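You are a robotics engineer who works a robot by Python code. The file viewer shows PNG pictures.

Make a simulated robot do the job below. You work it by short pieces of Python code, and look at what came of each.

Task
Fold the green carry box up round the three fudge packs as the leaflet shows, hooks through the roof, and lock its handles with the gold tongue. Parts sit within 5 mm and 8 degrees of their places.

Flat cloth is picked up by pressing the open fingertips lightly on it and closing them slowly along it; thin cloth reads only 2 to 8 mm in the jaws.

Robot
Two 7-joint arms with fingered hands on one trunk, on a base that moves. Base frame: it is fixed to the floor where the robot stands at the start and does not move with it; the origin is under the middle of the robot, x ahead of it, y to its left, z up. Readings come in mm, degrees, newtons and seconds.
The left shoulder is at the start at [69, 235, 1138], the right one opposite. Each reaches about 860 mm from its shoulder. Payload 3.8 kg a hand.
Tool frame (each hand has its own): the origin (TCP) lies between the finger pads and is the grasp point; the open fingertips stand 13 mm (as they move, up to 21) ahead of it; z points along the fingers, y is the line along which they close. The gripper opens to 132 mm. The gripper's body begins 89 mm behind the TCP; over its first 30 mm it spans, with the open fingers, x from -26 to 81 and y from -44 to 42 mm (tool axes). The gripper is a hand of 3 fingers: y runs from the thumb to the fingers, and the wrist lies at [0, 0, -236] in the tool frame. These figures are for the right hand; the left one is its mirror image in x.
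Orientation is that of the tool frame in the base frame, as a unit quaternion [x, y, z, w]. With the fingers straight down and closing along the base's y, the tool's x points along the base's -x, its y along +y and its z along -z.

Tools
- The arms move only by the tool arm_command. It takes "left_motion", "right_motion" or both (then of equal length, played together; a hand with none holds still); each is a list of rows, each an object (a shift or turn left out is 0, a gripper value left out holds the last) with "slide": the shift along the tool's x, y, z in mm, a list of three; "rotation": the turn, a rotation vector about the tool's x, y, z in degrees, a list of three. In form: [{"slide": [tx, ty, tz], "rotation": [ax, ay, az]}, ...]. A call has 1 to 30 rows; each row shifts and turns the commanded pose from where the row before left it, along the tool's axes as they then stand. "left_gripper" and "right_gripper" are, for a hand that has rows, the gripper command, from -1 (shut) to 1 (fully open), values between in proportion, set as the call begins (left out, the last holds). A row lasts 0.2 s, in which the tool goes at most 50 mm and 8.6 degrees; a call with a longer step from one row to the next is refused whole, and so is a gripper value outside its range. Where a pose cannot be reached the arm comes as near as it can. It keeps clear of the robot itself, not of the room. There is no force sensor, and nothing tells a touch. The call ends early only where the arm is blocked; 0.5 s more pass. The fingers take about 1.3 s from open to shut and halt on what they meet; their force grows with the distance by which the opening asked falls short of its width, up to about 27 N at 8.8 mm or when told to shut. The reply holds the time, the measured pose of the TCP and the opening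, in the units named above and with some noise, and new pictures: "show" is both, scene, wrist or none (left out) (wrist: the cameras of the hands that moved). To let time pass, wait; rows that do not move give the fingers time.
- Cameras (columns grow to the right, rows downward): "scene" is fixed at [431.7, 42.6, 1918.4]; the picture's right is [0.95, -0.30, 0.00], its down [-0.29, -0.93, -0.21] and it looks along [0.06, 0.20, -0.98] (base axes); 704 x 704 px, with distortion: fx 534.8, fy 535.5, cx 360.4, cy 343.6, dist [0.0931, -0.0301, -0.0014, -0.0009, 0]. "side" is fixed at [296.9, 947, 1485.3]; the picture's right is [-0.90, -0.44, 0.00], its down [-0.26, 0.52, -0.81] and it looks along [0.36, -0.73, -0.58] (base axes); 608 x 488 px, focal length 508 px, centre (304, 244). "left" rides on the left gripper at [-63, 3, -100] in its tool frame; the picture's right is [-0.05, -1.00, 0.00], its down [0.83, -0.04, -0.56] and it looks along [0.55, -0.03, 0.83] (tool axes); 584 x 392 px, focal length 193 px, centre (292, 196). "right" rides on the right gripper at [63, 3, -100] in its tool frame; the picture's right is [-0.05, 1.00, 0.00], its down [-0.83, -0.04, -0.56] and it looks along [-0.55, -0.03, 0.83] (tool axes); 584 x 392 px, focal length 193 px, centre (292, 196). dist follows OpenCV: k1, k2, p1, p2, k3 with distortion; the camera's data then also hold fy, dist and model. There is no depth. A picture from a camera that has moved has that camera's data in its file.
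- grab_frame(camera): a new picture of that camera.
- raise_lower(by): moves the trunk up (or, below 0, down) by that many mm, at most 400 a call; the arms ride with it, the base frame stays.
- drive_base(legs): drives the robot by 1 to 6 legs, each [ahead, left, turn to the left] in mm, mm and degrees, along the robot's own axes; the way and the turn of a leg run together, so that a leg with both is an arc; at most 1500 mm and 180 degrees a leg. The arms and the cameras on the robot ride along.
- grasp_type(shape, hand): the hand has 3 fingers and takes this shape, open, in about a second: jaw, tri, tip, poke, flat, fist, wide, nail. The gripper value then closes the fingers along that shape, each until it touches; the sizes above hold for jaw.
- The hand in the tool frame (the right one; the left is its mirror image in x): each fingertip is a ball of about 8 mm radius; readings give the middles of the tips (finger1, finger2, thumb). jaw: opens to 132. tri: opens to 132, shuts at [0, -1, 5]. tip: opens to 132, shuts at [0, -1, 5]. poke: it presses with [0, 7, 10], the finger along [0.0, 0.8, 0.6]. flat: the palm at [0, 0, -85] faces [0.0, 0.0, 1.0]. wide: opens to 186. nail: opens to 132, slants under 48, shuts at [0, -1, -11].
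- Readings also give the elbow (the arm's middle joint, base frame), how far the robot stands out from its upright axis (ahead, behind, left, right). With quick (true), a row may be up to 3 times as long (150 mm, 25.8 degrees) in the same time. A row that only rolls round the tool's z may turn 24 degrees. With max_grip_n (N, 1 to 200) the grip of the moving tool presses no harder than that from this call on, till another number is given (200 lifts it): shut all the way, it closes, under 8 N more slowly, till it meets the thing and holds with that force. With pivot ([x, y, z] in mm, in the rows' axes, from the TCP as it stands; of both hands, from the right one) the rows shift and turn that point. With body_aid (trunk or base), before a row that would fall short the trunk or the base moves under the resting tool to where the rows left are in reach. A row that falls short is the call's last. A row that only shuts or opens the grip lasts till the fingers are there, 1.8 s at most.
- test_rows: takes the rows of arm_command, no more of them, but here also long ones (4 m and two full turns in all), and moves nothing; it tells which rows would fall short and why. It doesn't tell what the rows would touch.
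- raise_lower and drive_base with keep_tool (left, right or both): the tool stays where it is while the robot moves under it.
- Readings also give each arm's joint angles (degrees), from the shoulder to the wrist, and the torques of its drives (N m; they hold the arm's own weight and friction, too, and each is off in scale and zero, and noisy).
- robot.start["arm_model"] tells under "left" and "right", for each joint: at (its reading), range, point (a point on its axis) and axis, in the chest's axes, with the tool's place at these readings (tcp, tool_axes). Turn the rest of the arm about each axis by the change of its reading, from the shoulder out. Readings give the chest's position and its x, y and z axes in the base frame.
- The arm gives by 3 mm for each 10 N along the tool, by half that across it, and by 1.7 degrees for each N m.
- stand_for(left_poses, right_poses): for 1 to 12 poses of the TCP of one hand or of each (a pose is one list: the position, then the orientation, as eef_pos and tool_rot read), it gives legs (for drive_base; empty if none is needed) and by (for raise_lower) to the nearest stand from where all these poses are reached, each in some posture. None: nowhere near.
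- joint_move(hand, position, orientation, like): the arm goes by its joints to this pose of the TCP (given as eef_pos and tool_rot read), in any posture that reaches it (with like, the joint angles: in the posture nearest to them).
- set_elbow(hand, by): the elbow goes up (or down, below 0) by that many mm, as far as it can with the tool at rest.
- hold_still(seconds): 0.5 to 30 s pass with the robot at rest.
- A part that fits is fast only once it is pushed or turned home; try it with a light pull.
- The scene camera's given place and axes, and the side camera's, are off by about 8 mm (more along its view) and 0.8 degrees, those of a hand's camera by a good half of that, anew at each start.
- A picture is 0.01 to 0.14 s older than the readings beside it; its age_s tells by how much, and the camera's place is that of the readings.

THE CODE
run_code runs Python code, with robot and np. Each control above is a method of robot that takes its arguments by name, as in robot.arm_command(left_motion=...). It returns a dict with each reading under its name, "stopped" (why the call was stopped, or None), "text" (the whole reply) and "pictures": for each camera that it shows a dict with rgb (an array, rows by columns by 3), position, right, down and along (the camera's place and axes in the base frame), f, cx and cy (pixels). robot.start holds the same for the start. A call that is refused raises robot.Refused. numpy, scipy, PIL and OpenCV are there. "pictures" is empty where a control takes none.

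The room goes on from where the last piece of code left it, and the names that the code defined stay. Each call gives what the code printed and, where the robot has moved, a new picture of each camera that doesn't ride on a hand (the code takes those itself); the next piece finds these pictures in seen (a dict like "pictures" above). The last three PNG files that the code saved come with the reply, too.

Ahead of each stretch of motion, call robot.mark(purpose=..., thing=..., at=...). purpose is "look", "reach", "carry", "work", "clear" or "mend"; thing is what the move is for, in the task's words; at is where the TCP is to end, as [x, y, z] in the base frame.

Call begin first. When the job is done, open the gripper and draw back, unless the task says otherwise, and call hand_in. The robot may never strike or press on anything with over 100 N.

Request:
begin()

```text
The code runs in /workdir/runs/start0.
time_s: 0.0
left_eef_pos: [401.6, 309.0, 1133.7]
left_tool_rot: [-0.001, 1.0, 0.001, 0.0]
left_gripper_width: 131.9
left_shape: jaw
left_fingertips: [[-11.3, 75.0, 4.2], [12.8, 74.5, 4.9], [0.2, -75.1, 4.2]]
left_joint angles: [106.9, 88.7, -48.1, 108.1, -64.2, 115.2, -36.8]
left_joint torques: [10.69, 3.57, 5.27, -2.23, -0.14, -0.05, 0.05]
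left_elbow: [220.7, 506.8, 1232.6]
right_eef_pos: [296.5, -71.1, 1133.4]
right_tool_rot: [0.001, 1.0, 0.001, -0.001]
right_gripper_width: 131.8
right_shape: jaw
right_fingertips: [[11.3, 74.5, 5.8], [-11.7, 73.1, 5.3], [0.4, -75.1, 4.2]]
right_joint angles: [121.7, 51.8, -46.7, 120.3, 125.1, -108.8, 16.4]
right_joint torques: [12.92, 2.69, 5.56, -3.38, 0.39, -0.21, -0.09]
right_elbow: [350.4, -340.6, 1257.7]
trunk travel left (down, up): [-425.0, 57.0]
robot x, y, heading: [0.7, -3.2, -0.1]
stands out: [489.0, 280.0, 573.0, 413.0]
chest position: [23.4, 1.3, 1128.1]
chest axes: [[0.9395, 0.0, -0.3425], [0.0, 1.0, 0.0], [0.3425, 0.0, 0.9395]]
at 0 s; pictures: scene, side
```

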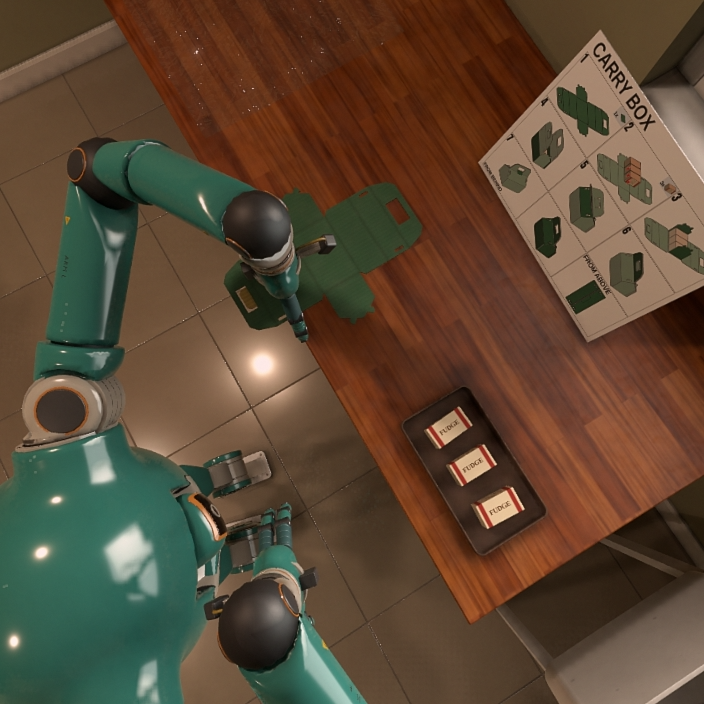

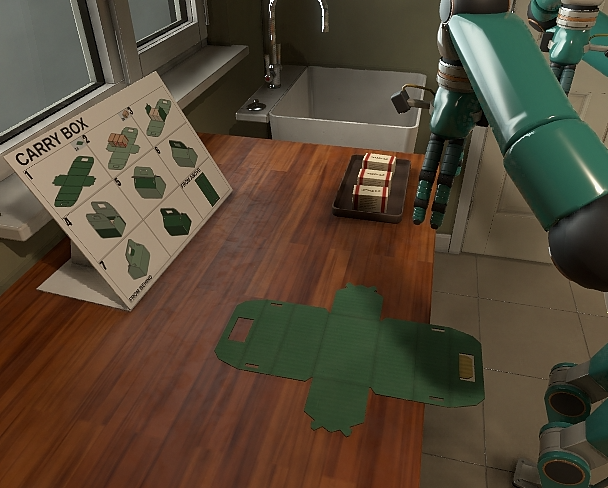

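```python
import numpy as np, cv2, os
from PIL import Image
print(robot.start.keys())
print(os.getcwd())
P=robot.start['pictures']
for k,v in P.items():
    print(k,{a:(b if a!='rgb' else b.shape) for a,b in v.items()})
def crop(img,box,s,name):
    x0,y0,x1,y1=box
    c=img[y0:y1,x0:x1]
    c=cv2.resize(c,None,fx=s,fy=s,interpolation=cv2.INTER_CUBIC)
    Image.fromarray(c).save(name)
sc=P['scene']['rgb']; sd=P['side']['rgb']
crop(sc,(470,20,704,350),4,'a.png')
crop(sd,(0,60,250,320),4,'b.png')
crop(sd,(200,270,500,450),4,'c.png')
print(robot.start['arm_model'])
```

```text
dict_keys(['stopped', 'text', 'time_s', 'left_eef_pos', 'left_tool_rot', 'left_gripper_width', 'left_shape', 'left_fingertips', 'left_joint angles', 'left_joint torques', 'left_elbow', 'right_eef_pos', 'right_tool_rot', 'right_gripper_width', 'right_shape', 'right_fingertips', 'right_joint angles', 'right_joint torques', 'right_elbow', 'trunk travel left (down, up)', 'robot x, y, heading', 'stands out', 'chest position', 'chest axes', 'pictures', 'arm_model'])
/workdir/runs/start0
scene {'position': array([ 431.7,   42.6, 1918.4]), 'right': array([ 0.9537, -0.3007,  0.    ]), 'down': array([-0.2942, -0.9329, -0.2077]), 'along': array([ 0.0625,  0.1981, -0.9782]), 'f': 534.8, 'cx': 360.4, 'cy': 343.6, 'fy': 535.5, 'dist': array([ 0.0931, -0.0301, -0.0014, -0.0009,  0.    ]), 'model': 'radial', 'age_s': 0.043, 'rgb': (704, 704, 3)}
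right {'position': array([ 231.6,  -69.8, 1234.4]), 'right': array([0.0554, 0.9984, 0.0019]), 'down': array([ 0.8307, -0.0471,  0.5548]), 'along': array([ 0.554 , -0.0292, -0.832 ]), 'f': 193.3, 'cx': 292.0, 'cy': 196.0, 'age_s': 0.029, 'rgb': (392, 584, 3)}
left {'position': array([ 464. ,  313. , 1234.1]), 'right': array([ 5.230e-02, -9.986e-01,  8.000e-04]), 'down': array([-0.8303, -0.0431,  0.5556]), 'along': array([-0.5548, -0.0296, -0.8315]), 'f': 193.3, 'cx': 292.0, 'cy': 196.0, 'age_s': 0.036, 'rgb': (392, 584, 3)}
side {'position': array([ 296.9,  947. , 1485.3]), 'right': array([-0.8976, -0.4408,  0.    ]), 'down': array([-0.2556,  0.5204, -0.8148]), 'along': array([ 0.3592, -0.7313, -0.5798]), 'f': 507.5, 'cx': 304.0, 'cy': 244.0, 'age_s': 0.037, 'rgb': (488, 608, 3)}
{'left': {'at': [106.87, 88.72, -48.12, 108.08, -64.2, 115.16, -36.82], 'range': [[-66.0, 170.0], [-23.0, 147.0], [-147.0, 147.0], [2.0, 144.0], [-164.0, 164.0], [-115.0, 115.0], [-172.0, 172.0]], 'point': [[20.0, 173.9, 0.0], [39.5, 235.1, 25.1], [68.8, 320.1, 60.7], [151.5, 504.5, 165.6], [199.1, 455.9, 238.5], [272.9, 309.4, 357.1], [291.7, 309.3, 305.4]], 'axis': [[0.0, -0.9553, -0.2955], [-0.2902, -0.2828, 0.9142], [-0.3031, -0.879, -0.3681], [0.822, -0.0458, -0.5676], [-0.3642, 0.724, -0.5858], [0.7519, 0.5998, 0.2738], [-0.3426, 0.0006, 0.9395]], 'slides': [False, False, False, False, False, False, False], 'tcp': [353.8, 309.2, 135.0], 'tool_axes': [[-0.9395, -0.0006, -0.3426], [-0.0004, 1.0, -0.0008], [0.3426, -0.0006, -0.9395]]}, 'right': {'at': [121.72, 51.78, -46.74, 120.31, 125.1, -108.82, 16.43], 'range': [[-66.0, 170.0], [-23.0, 147.0], [-147.0, 147.0], [2.0, 144.0], [-164.0, 164.0], [-115.0, 115.0], [-172.0, 172.0]], 'point': [[20.0, -173.9, 0.0], [37.4, -233.7, 29.7], [105.1, -273.8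, 85.9], [262.9, -343.4, 234.5], [246.3, -255.5, 278.5], [173.2, -71.7, 321.7], [192.1, -71.6, 270.0]], 'axis': [[0.0, -0.9553, 0.2955], [0.5257, -0.2514, -0.8127], [0.7003, -0.4145, 0.5812], [-0.7138, -0.4164, 0.5631], [-0.3609, 0.9078, 0.2137], [0.9015, 0.2809, 0.3293], [0.3426, 0.002, -0.9395]], 'slides': [False, False, False, False, False, False, False], 'tcp': [254.2, -71.3, 99.7], 'tool_axes': [[-0.9395, 0.0021, -0.3426], [0.0013, 1.0, 0.0026], [0.3426, 0.002, -0.9395]]}}
at 0 s; pictures: a.png, b.png, c.png
```

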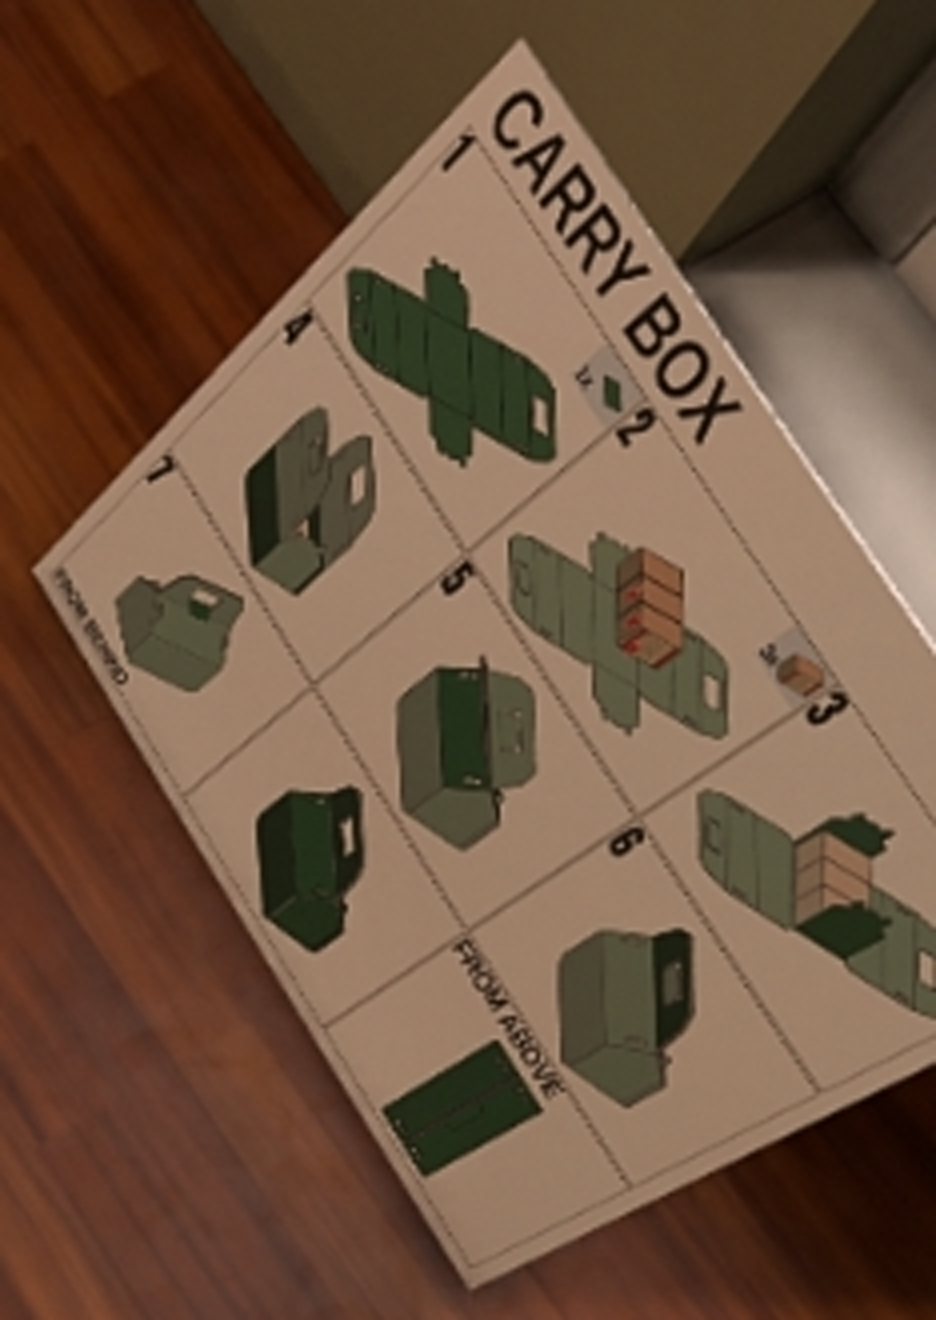

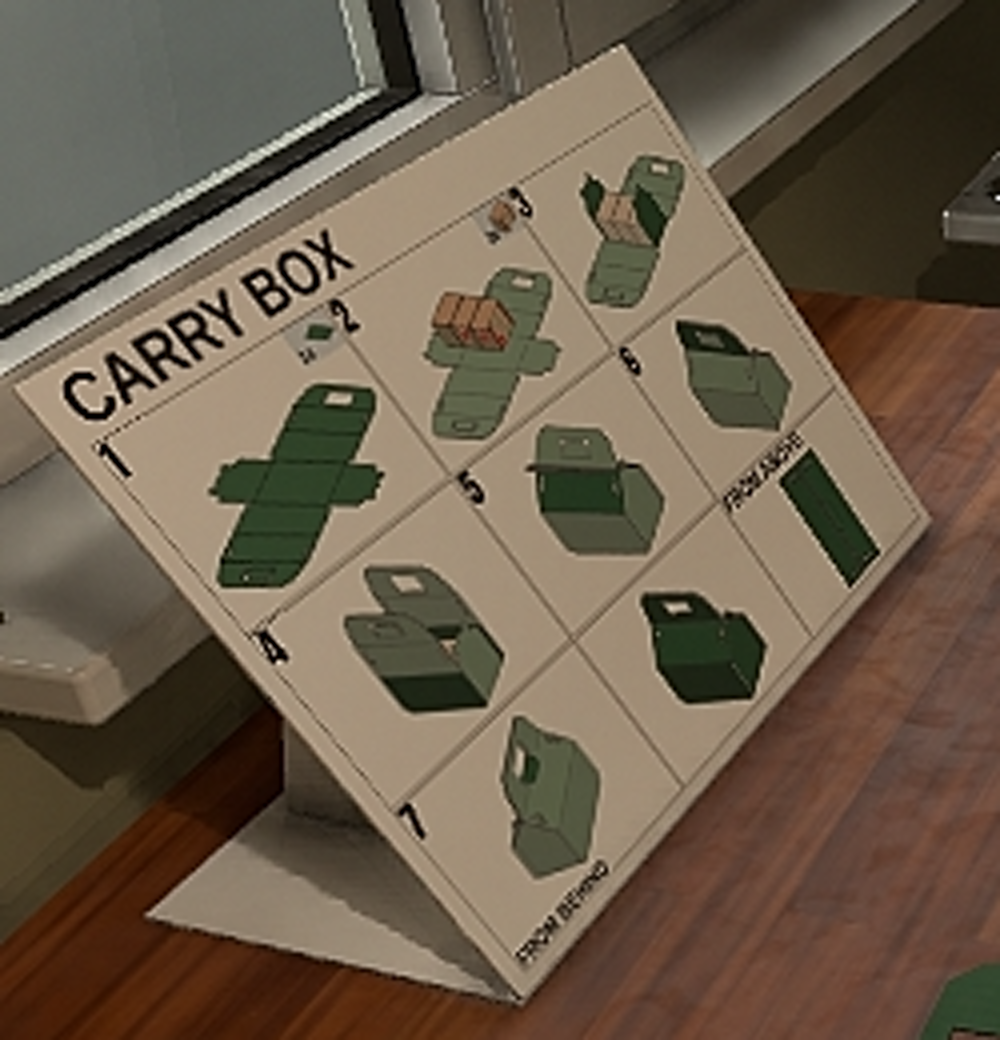

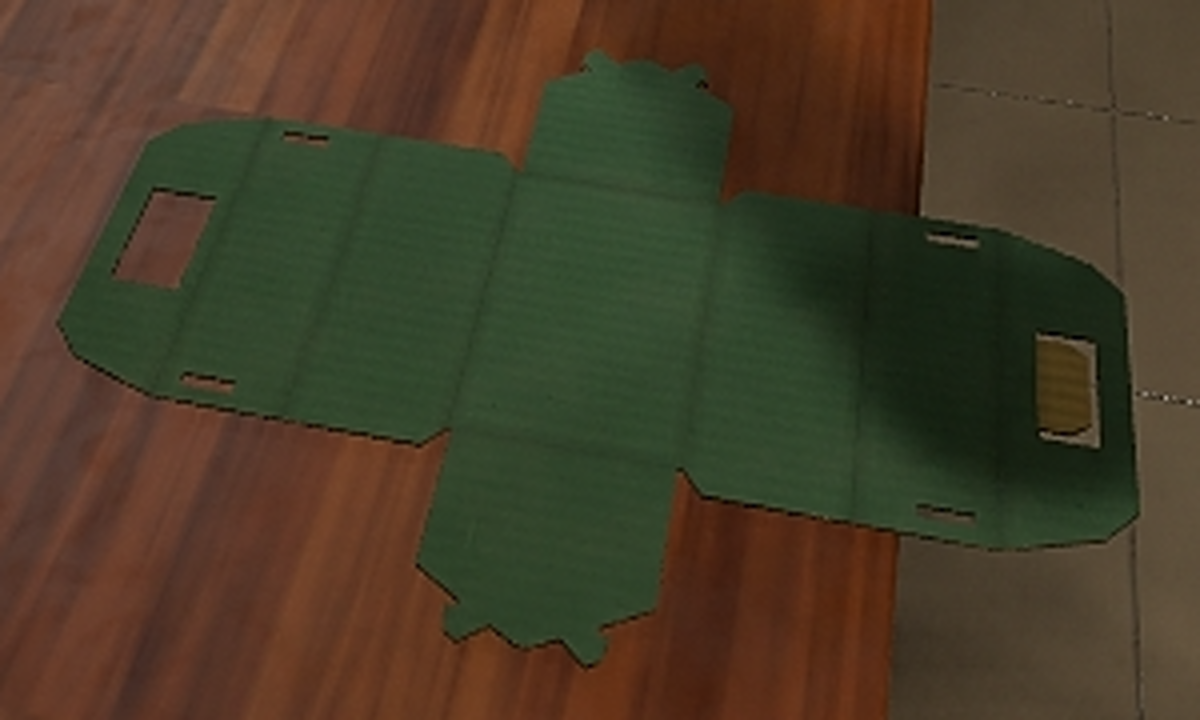

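```python
def avg(cam,n=8):
    ims=[]
    for i in range(n):
        r=robot.grab_frame(camera=cam)
        p=r['pictures'][cam]
        ims.append(p['rgb'].astype(np.float32))
    p=dict(p); p['rgb']=np.clip(np.mean(ims,0),0,255).astype(np.uint8)
    return p
S0={c:avg(c,8) for c in ['scene','side','left','right']}
sc=S0['scene']['rgb']; sd=S0['side']['rgb']
def rect(img,quad,W,H):
    M=cv2.getPerspectiveTransform(np.float32(quad),np.float32([[0,0],[W,0],[W,H],[0,H]]))
    return cv2.warpPerspective(img,M,(W,H),flags=cv2.INTER_LANCZOS4)
Image.fromarray(rect(sd,[(3.5,156),(155.5,71),(232.5,190),(130,310)],1300,1200)).save('b.png')
Image.fromarray(rect(sc,[(600.5,29),(765,259),(588,341.5),(478,162)],1300,1200)).save('a.png')
Image.fromarray(np.vstack([cv2.resize(S0[c]['rgb'],None,fx=2,fy=2,interpolation=cv2.INTER_CUBIC) for c in ['left','right']])).save('c.png')
```

```text
at 0 s; pictures: b.png, a.png, c.png
```

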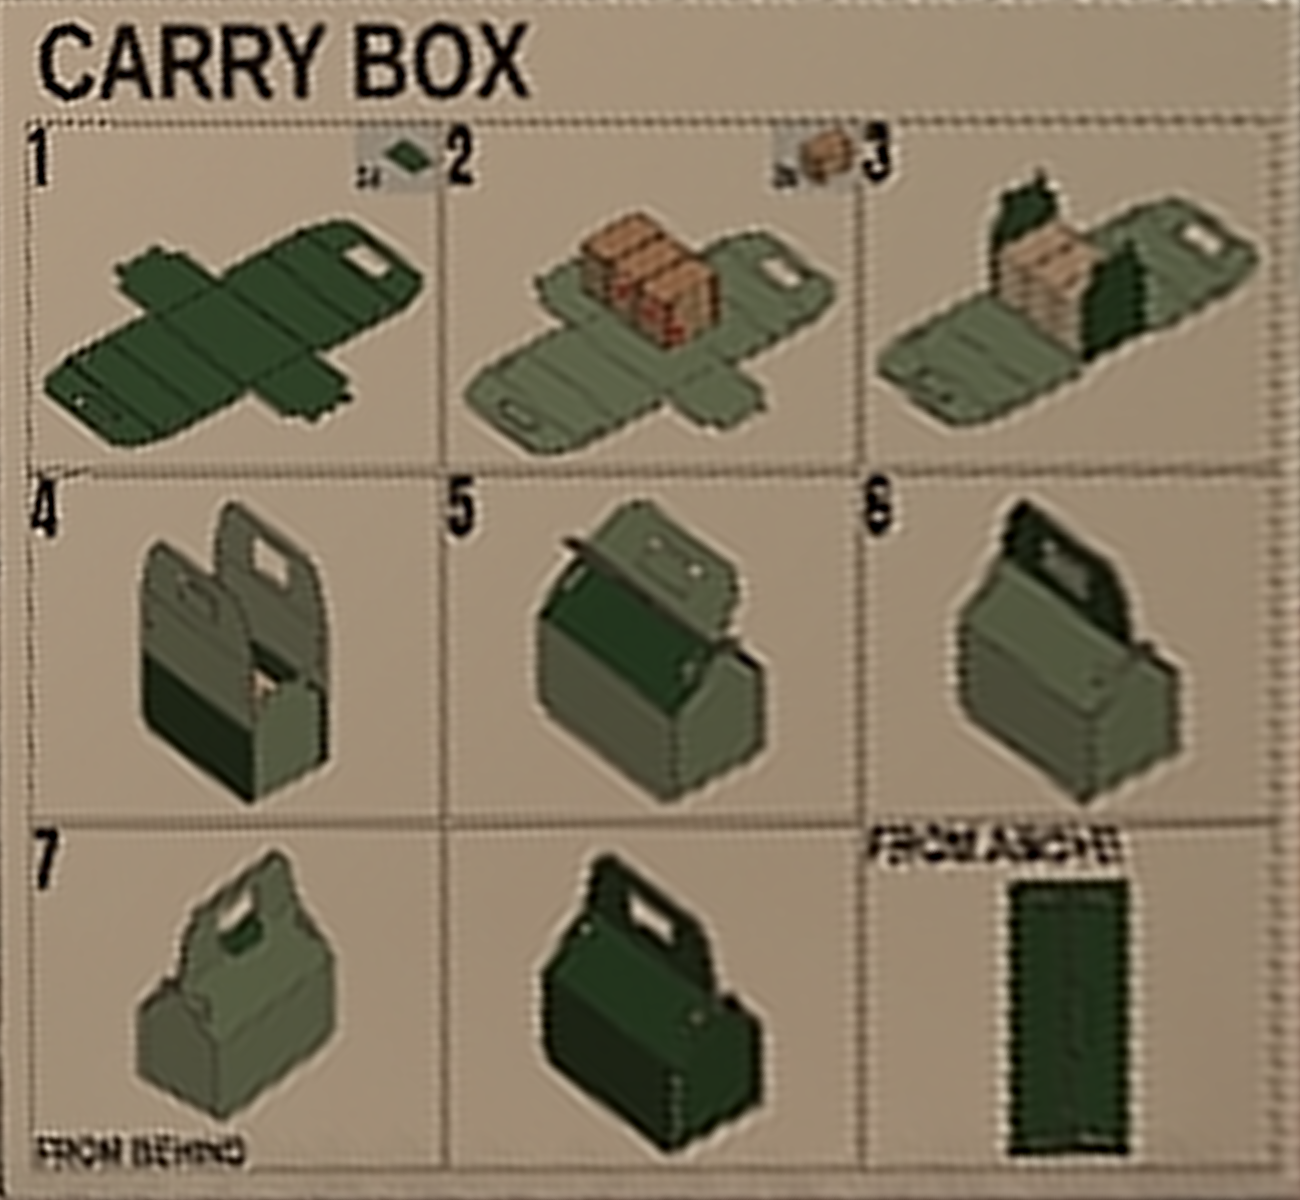

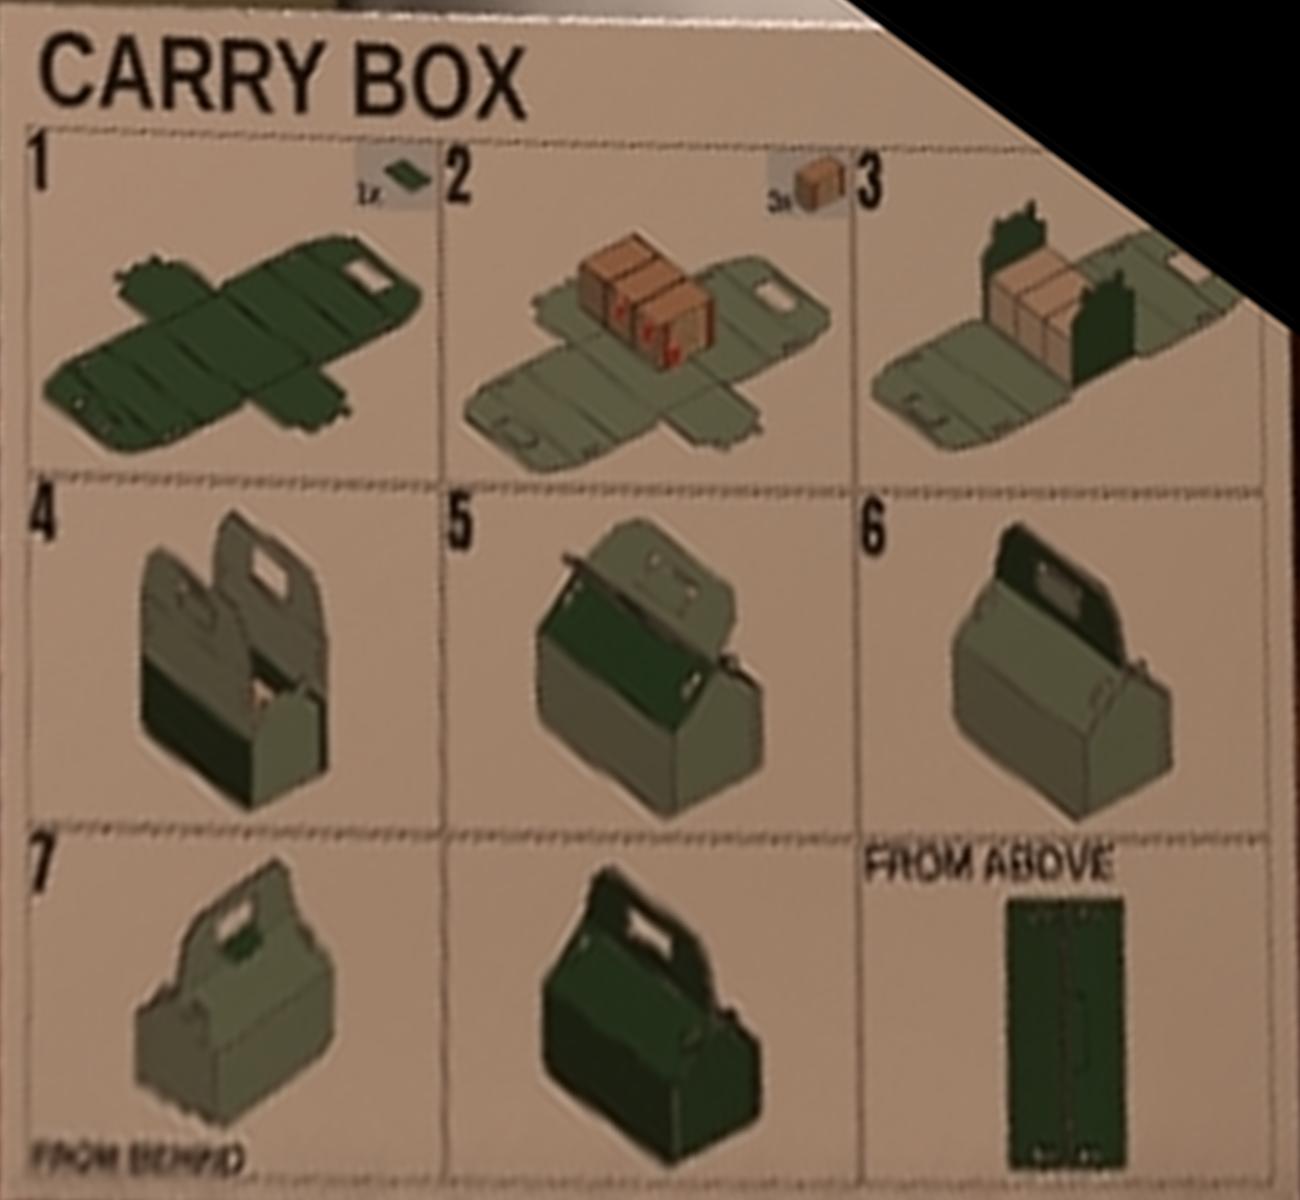

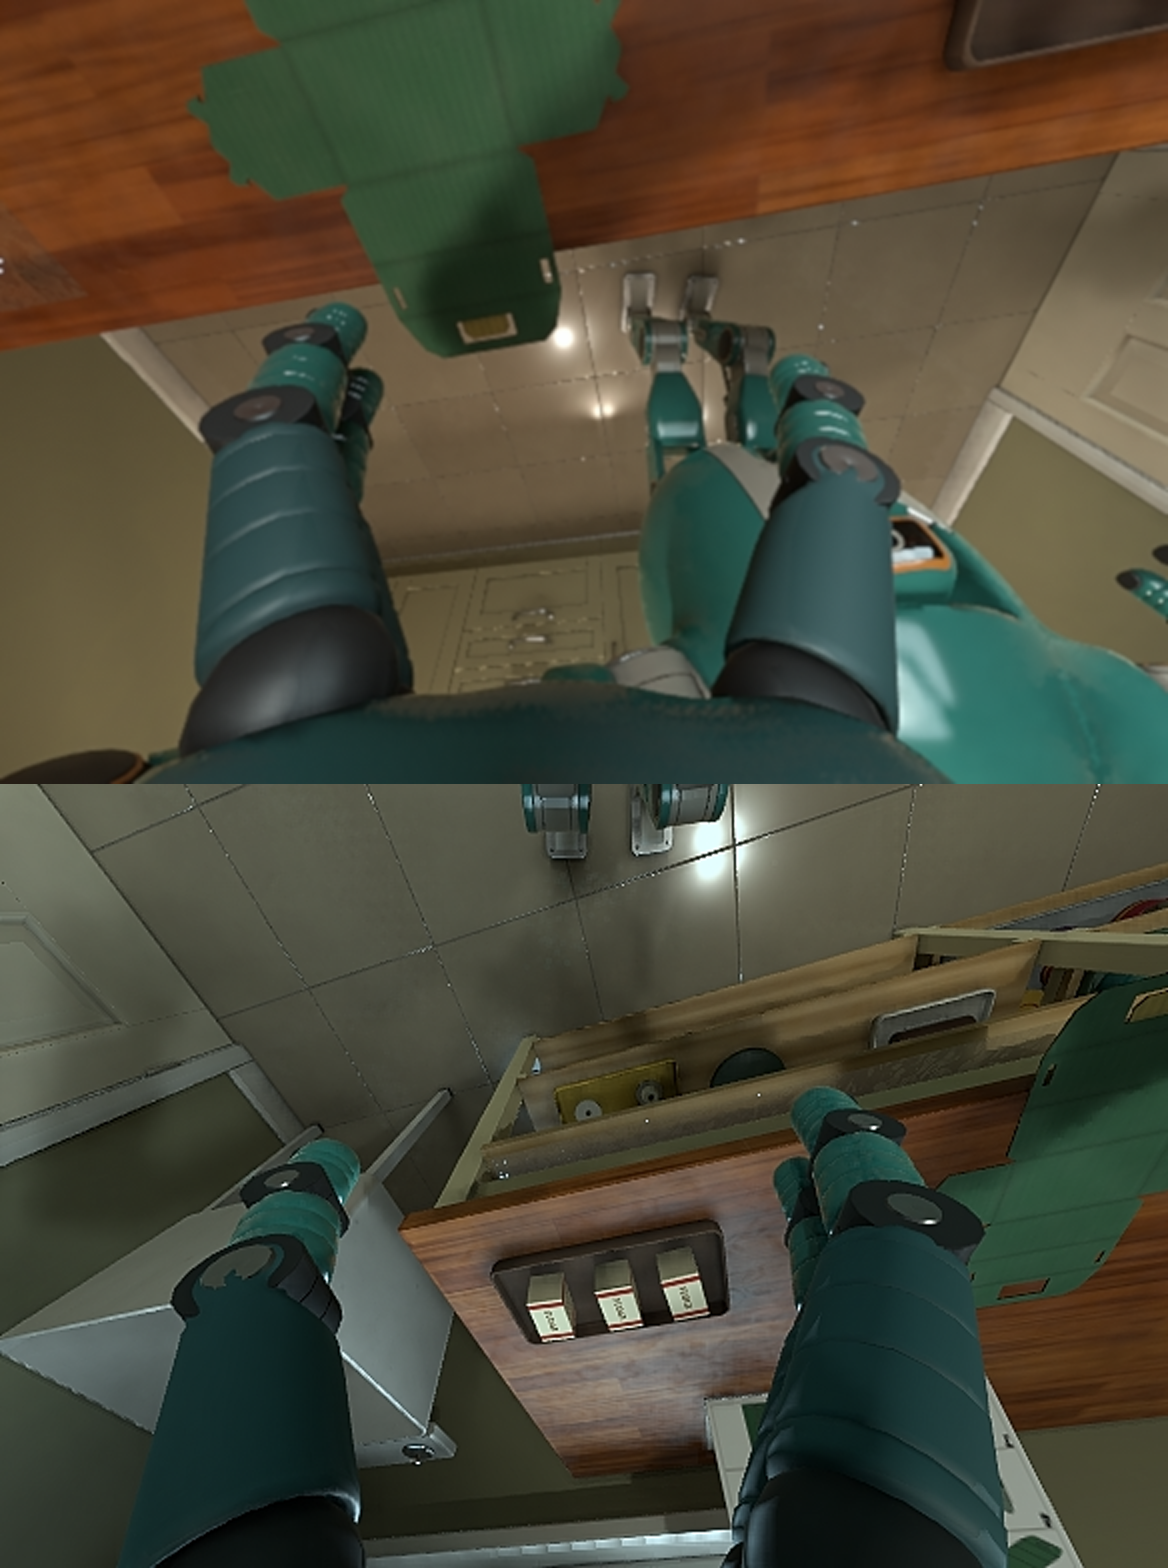

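```python
from scipy.spatial.transform import Rotation as R
from scipy.optimize import least_squares
np.set_printoptions(precision=1,suppress=True,linewidth=160)
def ray(p,uv):
    uv=np.array(uv,float).reshape(-1,2)
    K=np.array([[p['f'],0,p['cx']],[0,p.get('fy',p['f']),p['cy']],[0,0,1]])
    d=p.get('dist',np.zeros(5))
    n=cv2.undistortPoints(uv.reshape(-1,1,2),K,np.array(d,float)).reshape(-1,2)
    v=n[:,:1]*np.array(p['right'])+n[:,1:]*np.array(p['down'])+np.array(p['along'])
    return v/np.linalg.norm(v,axis=1,keepdims=True)
def proj(p,X):
    X=np.array(X,float).reshape(-1,3)-np.array(p['position'])
    c=np.stack([X@np.array(p['right']),X@np.array(p['down']),X@np.array(p['along'])],1)
    x=c[:,0]/c[:,2]; y=c[:,1]/c[:,2]
    k1,k2,p1,p2,k3=p.get('dist',np.zeros(5))
    r2=x*x+y*y; f=1+k1*r2+k2*r2**2+k3*r2**3
    xd=x*f+2*p1*x*y+p2*(r2+2*x*x); yd=y*f+p1*(r2+2*y*y)+2*p2*x*y
    return np.stack([p['f']*xd+p['cx'],p.get('fy',p['f'])*yd+p['cy']],1)
def onz(p,uv,z):
    v=ray(p,uv); o=np.array(p['position'])
    return o+v*((z-o[2])/v[:,2])[:,None]
def tri(obs):
    A=np.zeros((3,3));b=np.zeros(3)
    for p,uv in obs:
        v=ray(p,uv)[0]; M=np.eye(3)-np.outer(v,v); A+=M; b+=M@np.array(p['position'])
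    X=np.linalg.solve(A,b)
    return X,[float(np.linalg.norm(np.cross(X-np.array(p['position']),ray(p,uv)[0]))) for p,uv in obs]
def zoom(img,box,s,name=None,step=10,gain=1.0,gamma=1.0):
    x0,y0,x1,y1=box
    c=img[y0:y1,x0:x1].astype(np.float32)/255
    c=np.clip(c*gain,0,1)**gamma
    c=cv2.resize((c*255).astype(np.uint8),None,fx=s,fy=s,interpolation=cv2.INTER_CUBIC)
    c=np.ascontiguousarray(c)
    if step:
        for x in range((x0+step-1)//step*step,x1,step):
            X=int((x-x0+0.5)*s); cv2.line(c,(X,0),(X,8),(255,255,0),1)
            if x%(2*step)==0: cv2.putText(c,str(x),(X-12,20),0,0.4,(255,255,0),1)
        for y in range((y0+step-1)//step*step,y1,step):
            Y=int((y-y0+0.5)*s); cv2.line(c,(0,Y),(8,Y),(255,255,0),1)
            if y%(2*step)==0: cv2.putText(c,str(y),(10,Y+4),0,0.4,(255,255,0),1)
    if name: Image.fromarray(c).save(name)
    return c
zoom(sc,(215,170,435,340),6,'a.png',gamma=0.7)
zoom(sd,(205,275,495,445),5,'b.png',gamma=0.7)
zoom(S0['left']['rgb'],(80,0,330,190),5,'c.png',gamma=0.8)
```

```text
at 0 s; pictures: a.png, b.png, c.png
```

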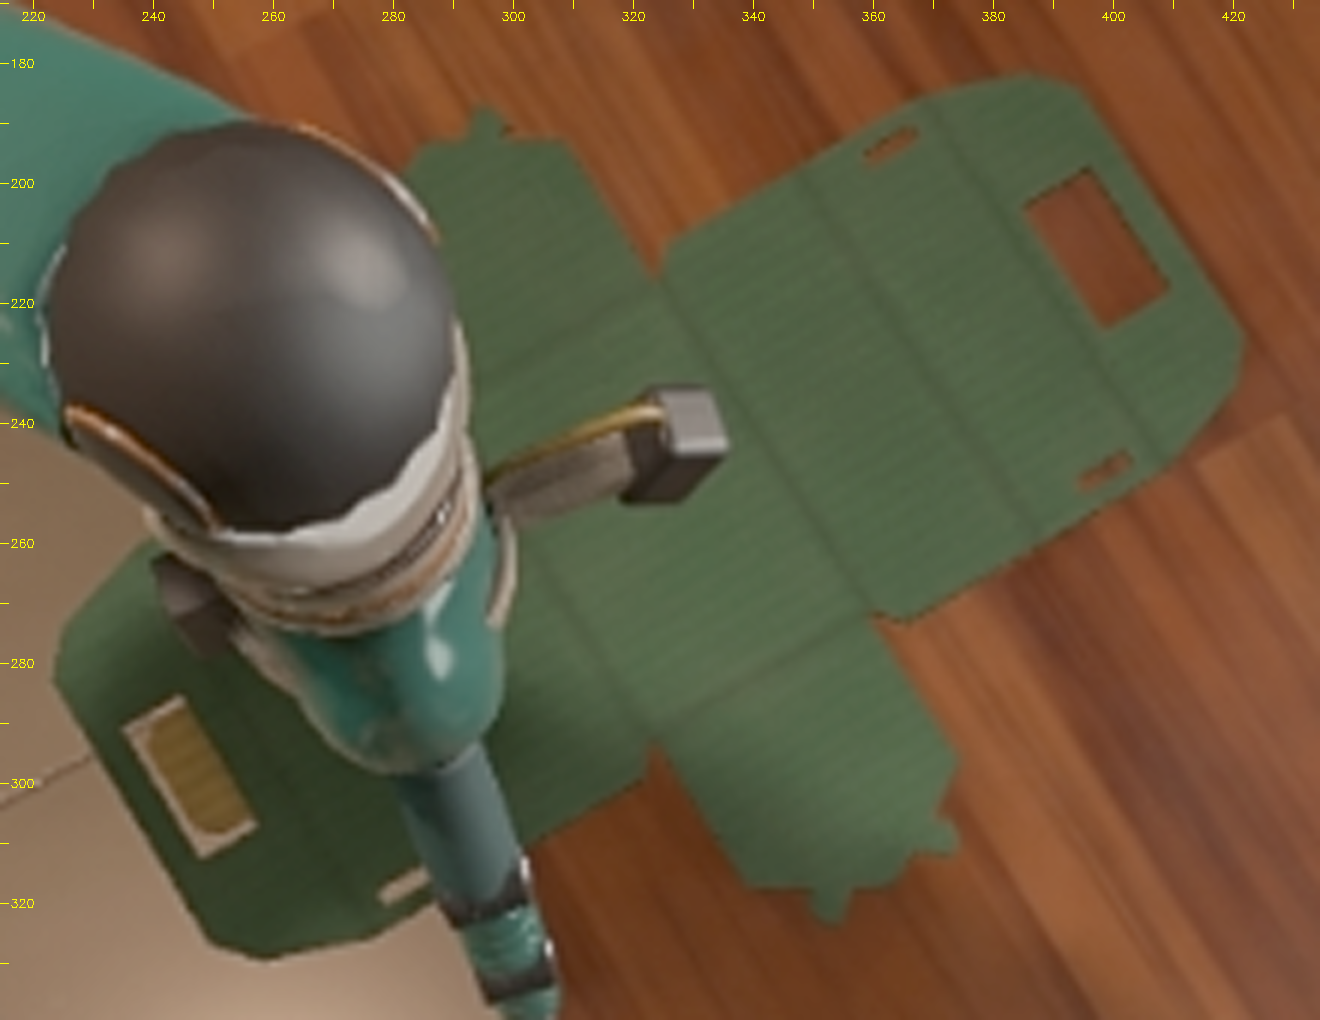

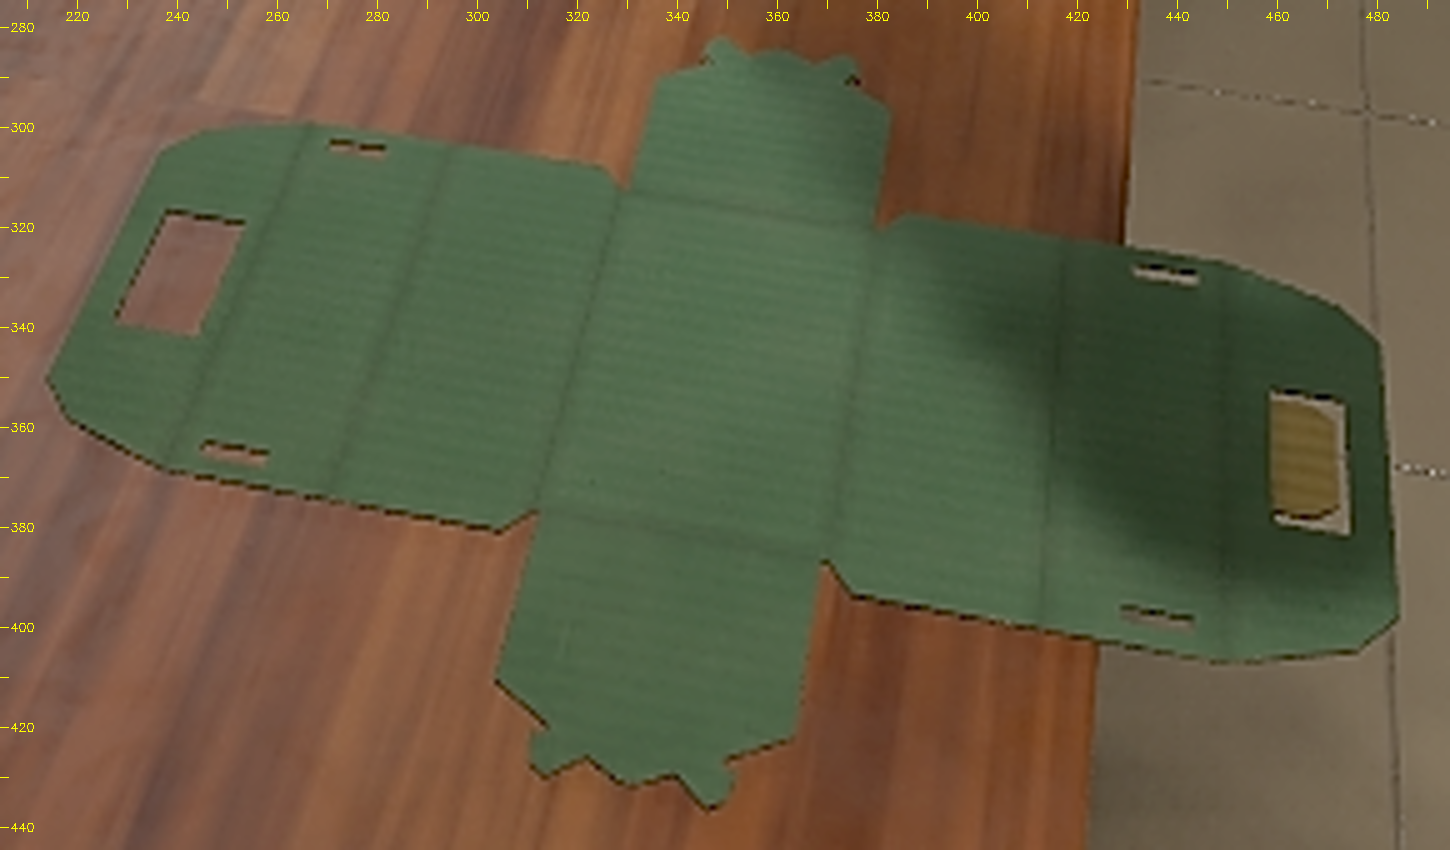

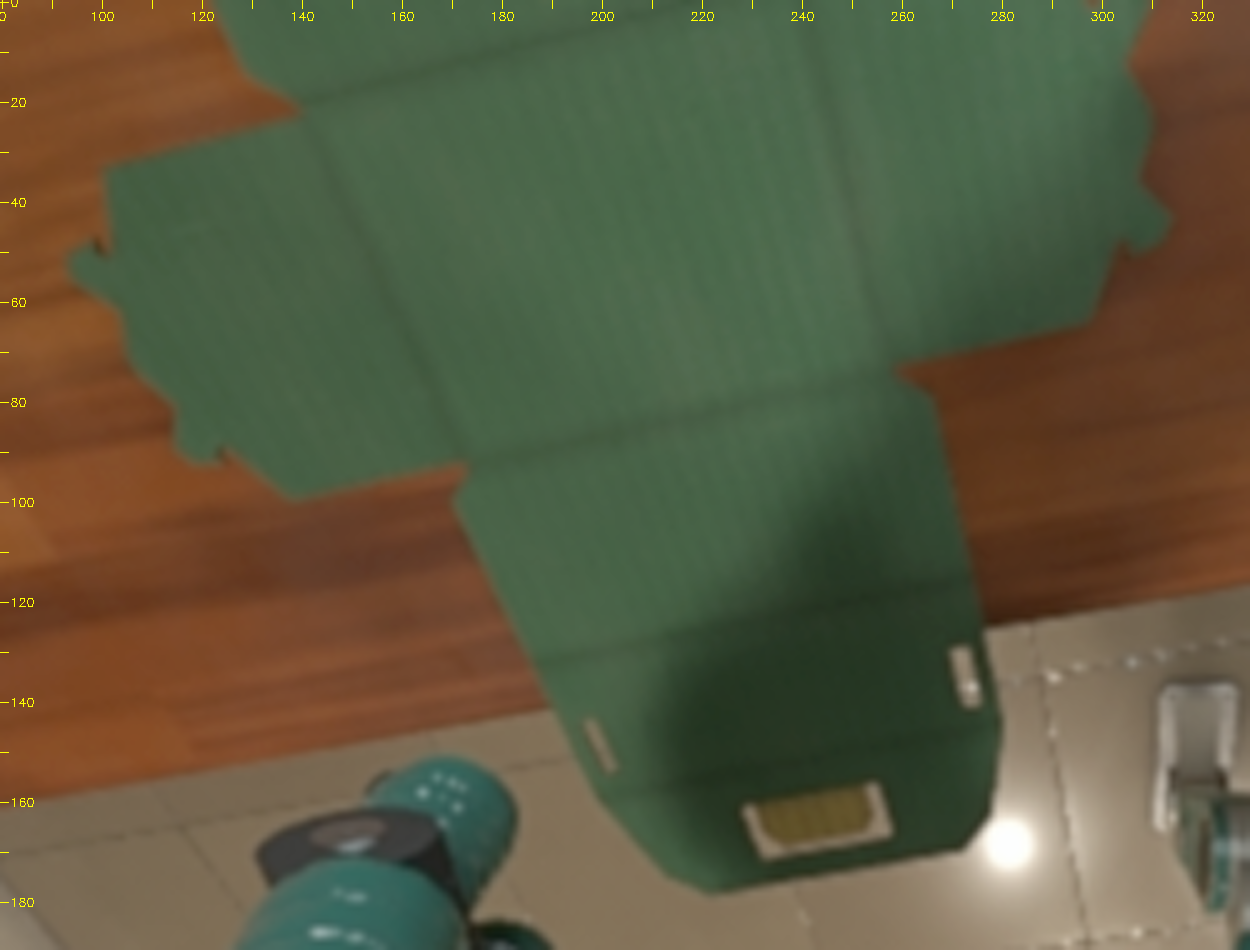

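```python
def Z(o,s): return lambda X,Y:(o[0]+X/s,o[1]+Y/s)
a=Z((215,170),6); b=Z((205,275),5); c=Z((80,0),5)
pts={
'fh_in_L':dict(scene=a(1026,207),side=b(198,336)),
'fh_out_L':dict(scene=a(1088,168),side=b(115,322)),
'fh_out_R':dict(scene=a(1170,288),side=b(166,211)),
'fh_in_R':dict(scene=a(1106,330),side=b(246,220)),
'fl_FL':dict(scene=a(657,280),side=b(538,511),left=c(302,110)),
'fl_FR':dict(scene=a(873,615),side=b(627,190)),
'fl_NR':dict(scene=a(655,742),side=b(878,230),left=c(893,370)),
'fl_NL':dict(side=b(824,560),left=c(468,462)),
'nh_out_L':dict(scene=a(123,730),side=b(1351,536),left=c(762,860)),
'nh_in_L':dict(scene=a(183,695),side=b(1274,524),left=c(742,803)),
'nh_in_R':dict(scene=a(258,825),side=b(1270,390),left=c(878,782)),
'nh_out_R':dict(scene=a(203,858),side=b(1345,399),left=c(893,836)),
}
for k,v in pts.items():
    X,e=tri([(S0[c_],uv) for c_,uv in v.items()]); print(k,X,np.array(e))
zoom(sc,(395,375,555,565),6,'a.png',gamma=0.8)
zoom(sd,(320,135,450,235),9,'b.png',gamma=0.8)
zoom(S0['right']['rgb'],(190,200,380,300),7,'c.png',gamma=0.8)
```

```text
fh_in_L [624.5 500.  915.8] [6.7 6.7]
fh_out_L [649.2 506.8 916.5] [5.9 5.9]
fh_out_R [661.8 458.  916.2] [6.1 6.1]
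fh_in_R [636.6 450.4 916.3] [6.3 6.3]
fl_FL [501.5 511.3 909.8] [7.1 3.9 4.7]
fl_FR [533.3 381.  913.2] [6.1 6.1]
fl_NR [453.1 360.8 911.6] [5.7 5.3 1.4]
fl_NL [421.  488.2 906.1] [1.9 1.9]
nh_out_L [291.9 417.3 908.1] [3.3 4.7 2.8]
nh_in_L [313.4 422.5 907.6] [3.9 5.7 3.8]
nh_in_R [325.  372.6 908.7] [3.8 5.3 3.5]
nh_out_R [304.6 367.5 909.5] [3.9 5.8 3.1]
at 0 s; pictures: a.png, b.png, c.png
```

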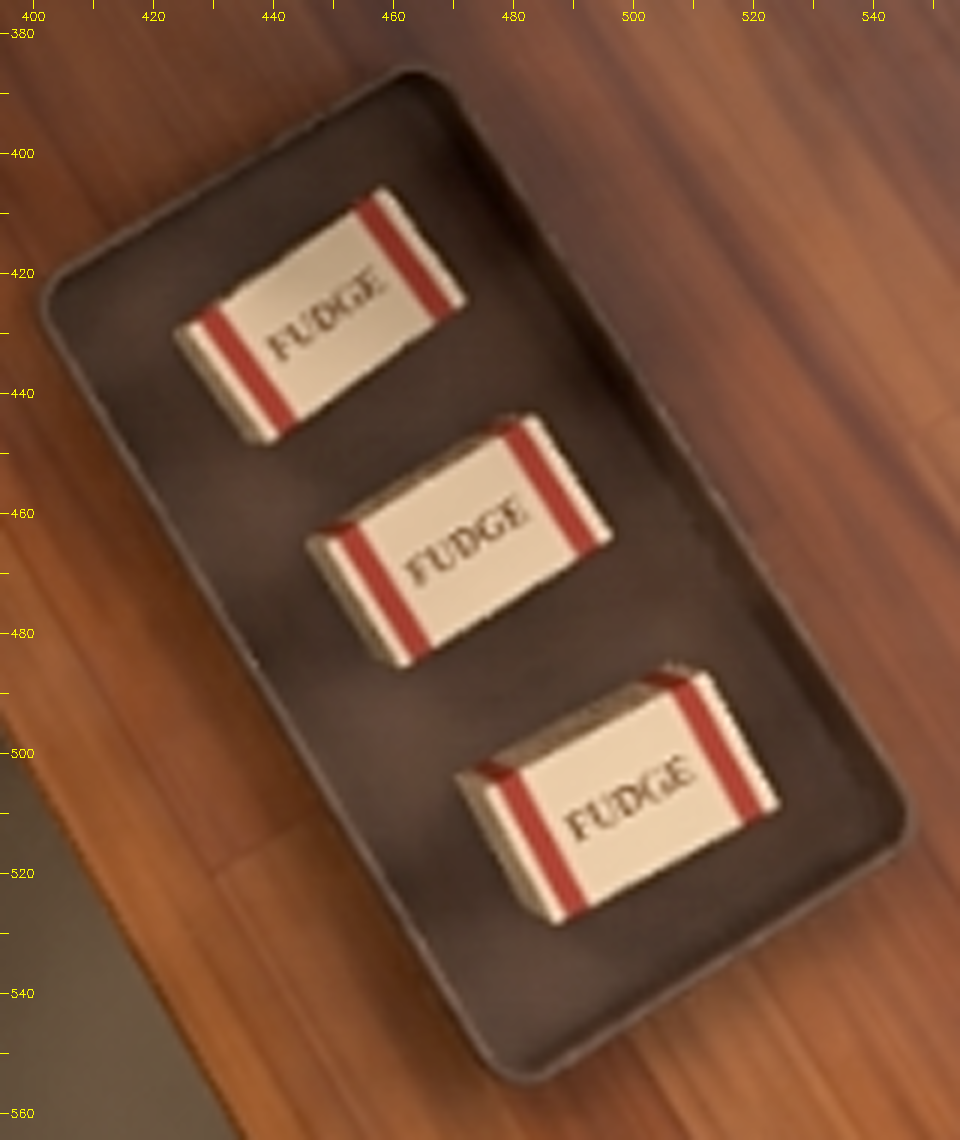

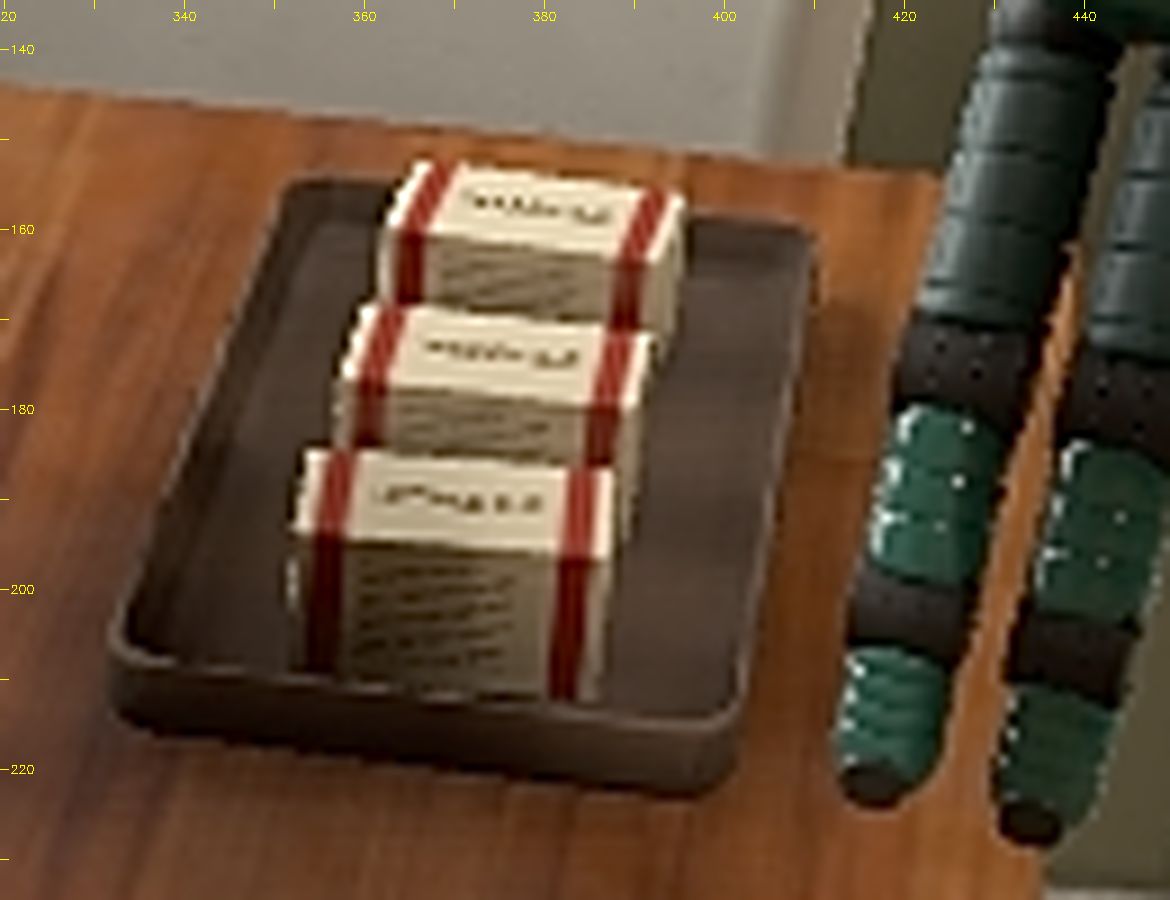

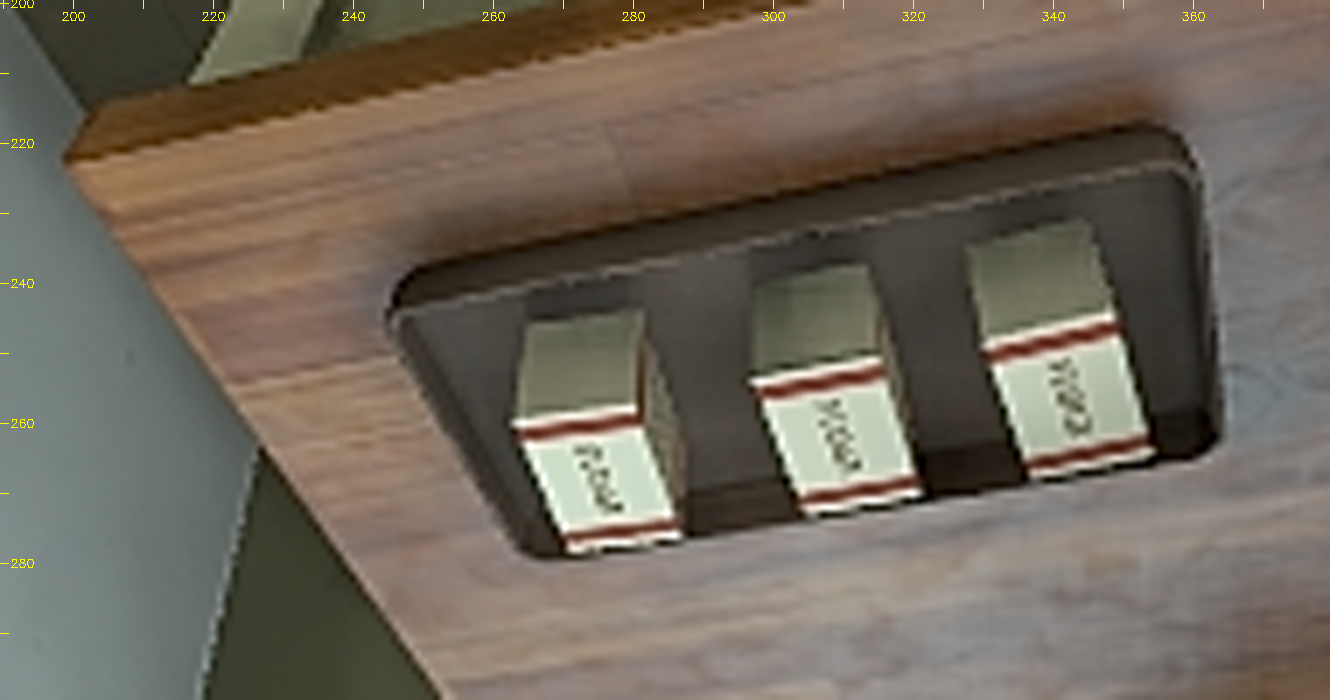

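```python
st=robot.start
def pose(r,h): return np.array(r[h+'_eef_pos'],float),R.from_quat(r[h+'_tool_rot'])
def tips(r,h):
    p,q=pose(r,h); return p+q.apply(np.array(r[h+'_fingertips'],float))
def draw(p,X,box,s,name=None,col=(255,0,255),gamma=0.7,lines=None):
    c=zoom(p['rgb'],box,s,gamma=gamma)
    if X is not None and len(X):
        for u,v in proj(p,X):
            cv2.drawMarker(c,(int((u-box[0])*s),int((v-box[1])*s)),col,cv2.MARKER_CROSS,12,1)
    for L in (lines or []):
        uv=(proj(p,L)-np.array(box[:2]))*s
        cv2.polylines(c,[uv.astype(np.int32)],False,col,1,cv2.LINE_AA)
    if name: Image.fromarray(c).save(name)
    return c
T=np.vstack([tips(st,'left'),tips(st,'right')]); print(T)
print(proj(S0['scene'],T)); print(proj(S0['side'],T))
c1=draw(S0['scene'],T,(250,490,310,550),10); c2=draw(S0['scene'],T,(275,295,335,355),10)
Image.fromarray(np.hstack([c1,c2])).save('a.png')
c1=draw(S0['side'],T,(400,170,480,240),9); c2=draw(S0['side'],T,(528,60,608,130),9)
Image.fromarray(np.hstack([c1,c2])).save('b.png')
c1=draw(S0['right'],T,(130,130,470,260),4); c2=draw(S0['left'],T,(120,130,460,260),4)
Image.fromarray(np.vstack([c1,c2])).save('c.png')
```

```text
[[ 412.7  384.  1129.7]
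 [ 388.7  383.5 1128.9]
 [ 401.6  233.9 1129.3]
 [ 285.3    3.4 1127.8]
 [ 308.3    2.  1128.2]
 [ 295.9 -146.2 1129.1]]
[[282.9 247.7]
 [268.1 252.6]
 [303.2 339.8]
 [269.  518. ]
 [285.1 513.7]
 [305.5 629.9]]
[[414.9 218.8]
 [433.3 223.5]
 [450.1 172.5]
 [546.2 132.2]
 [532.5 129.4]
 [547.6 103.5]]
at 0 s; pictures: a.png, b.png, c.png
```

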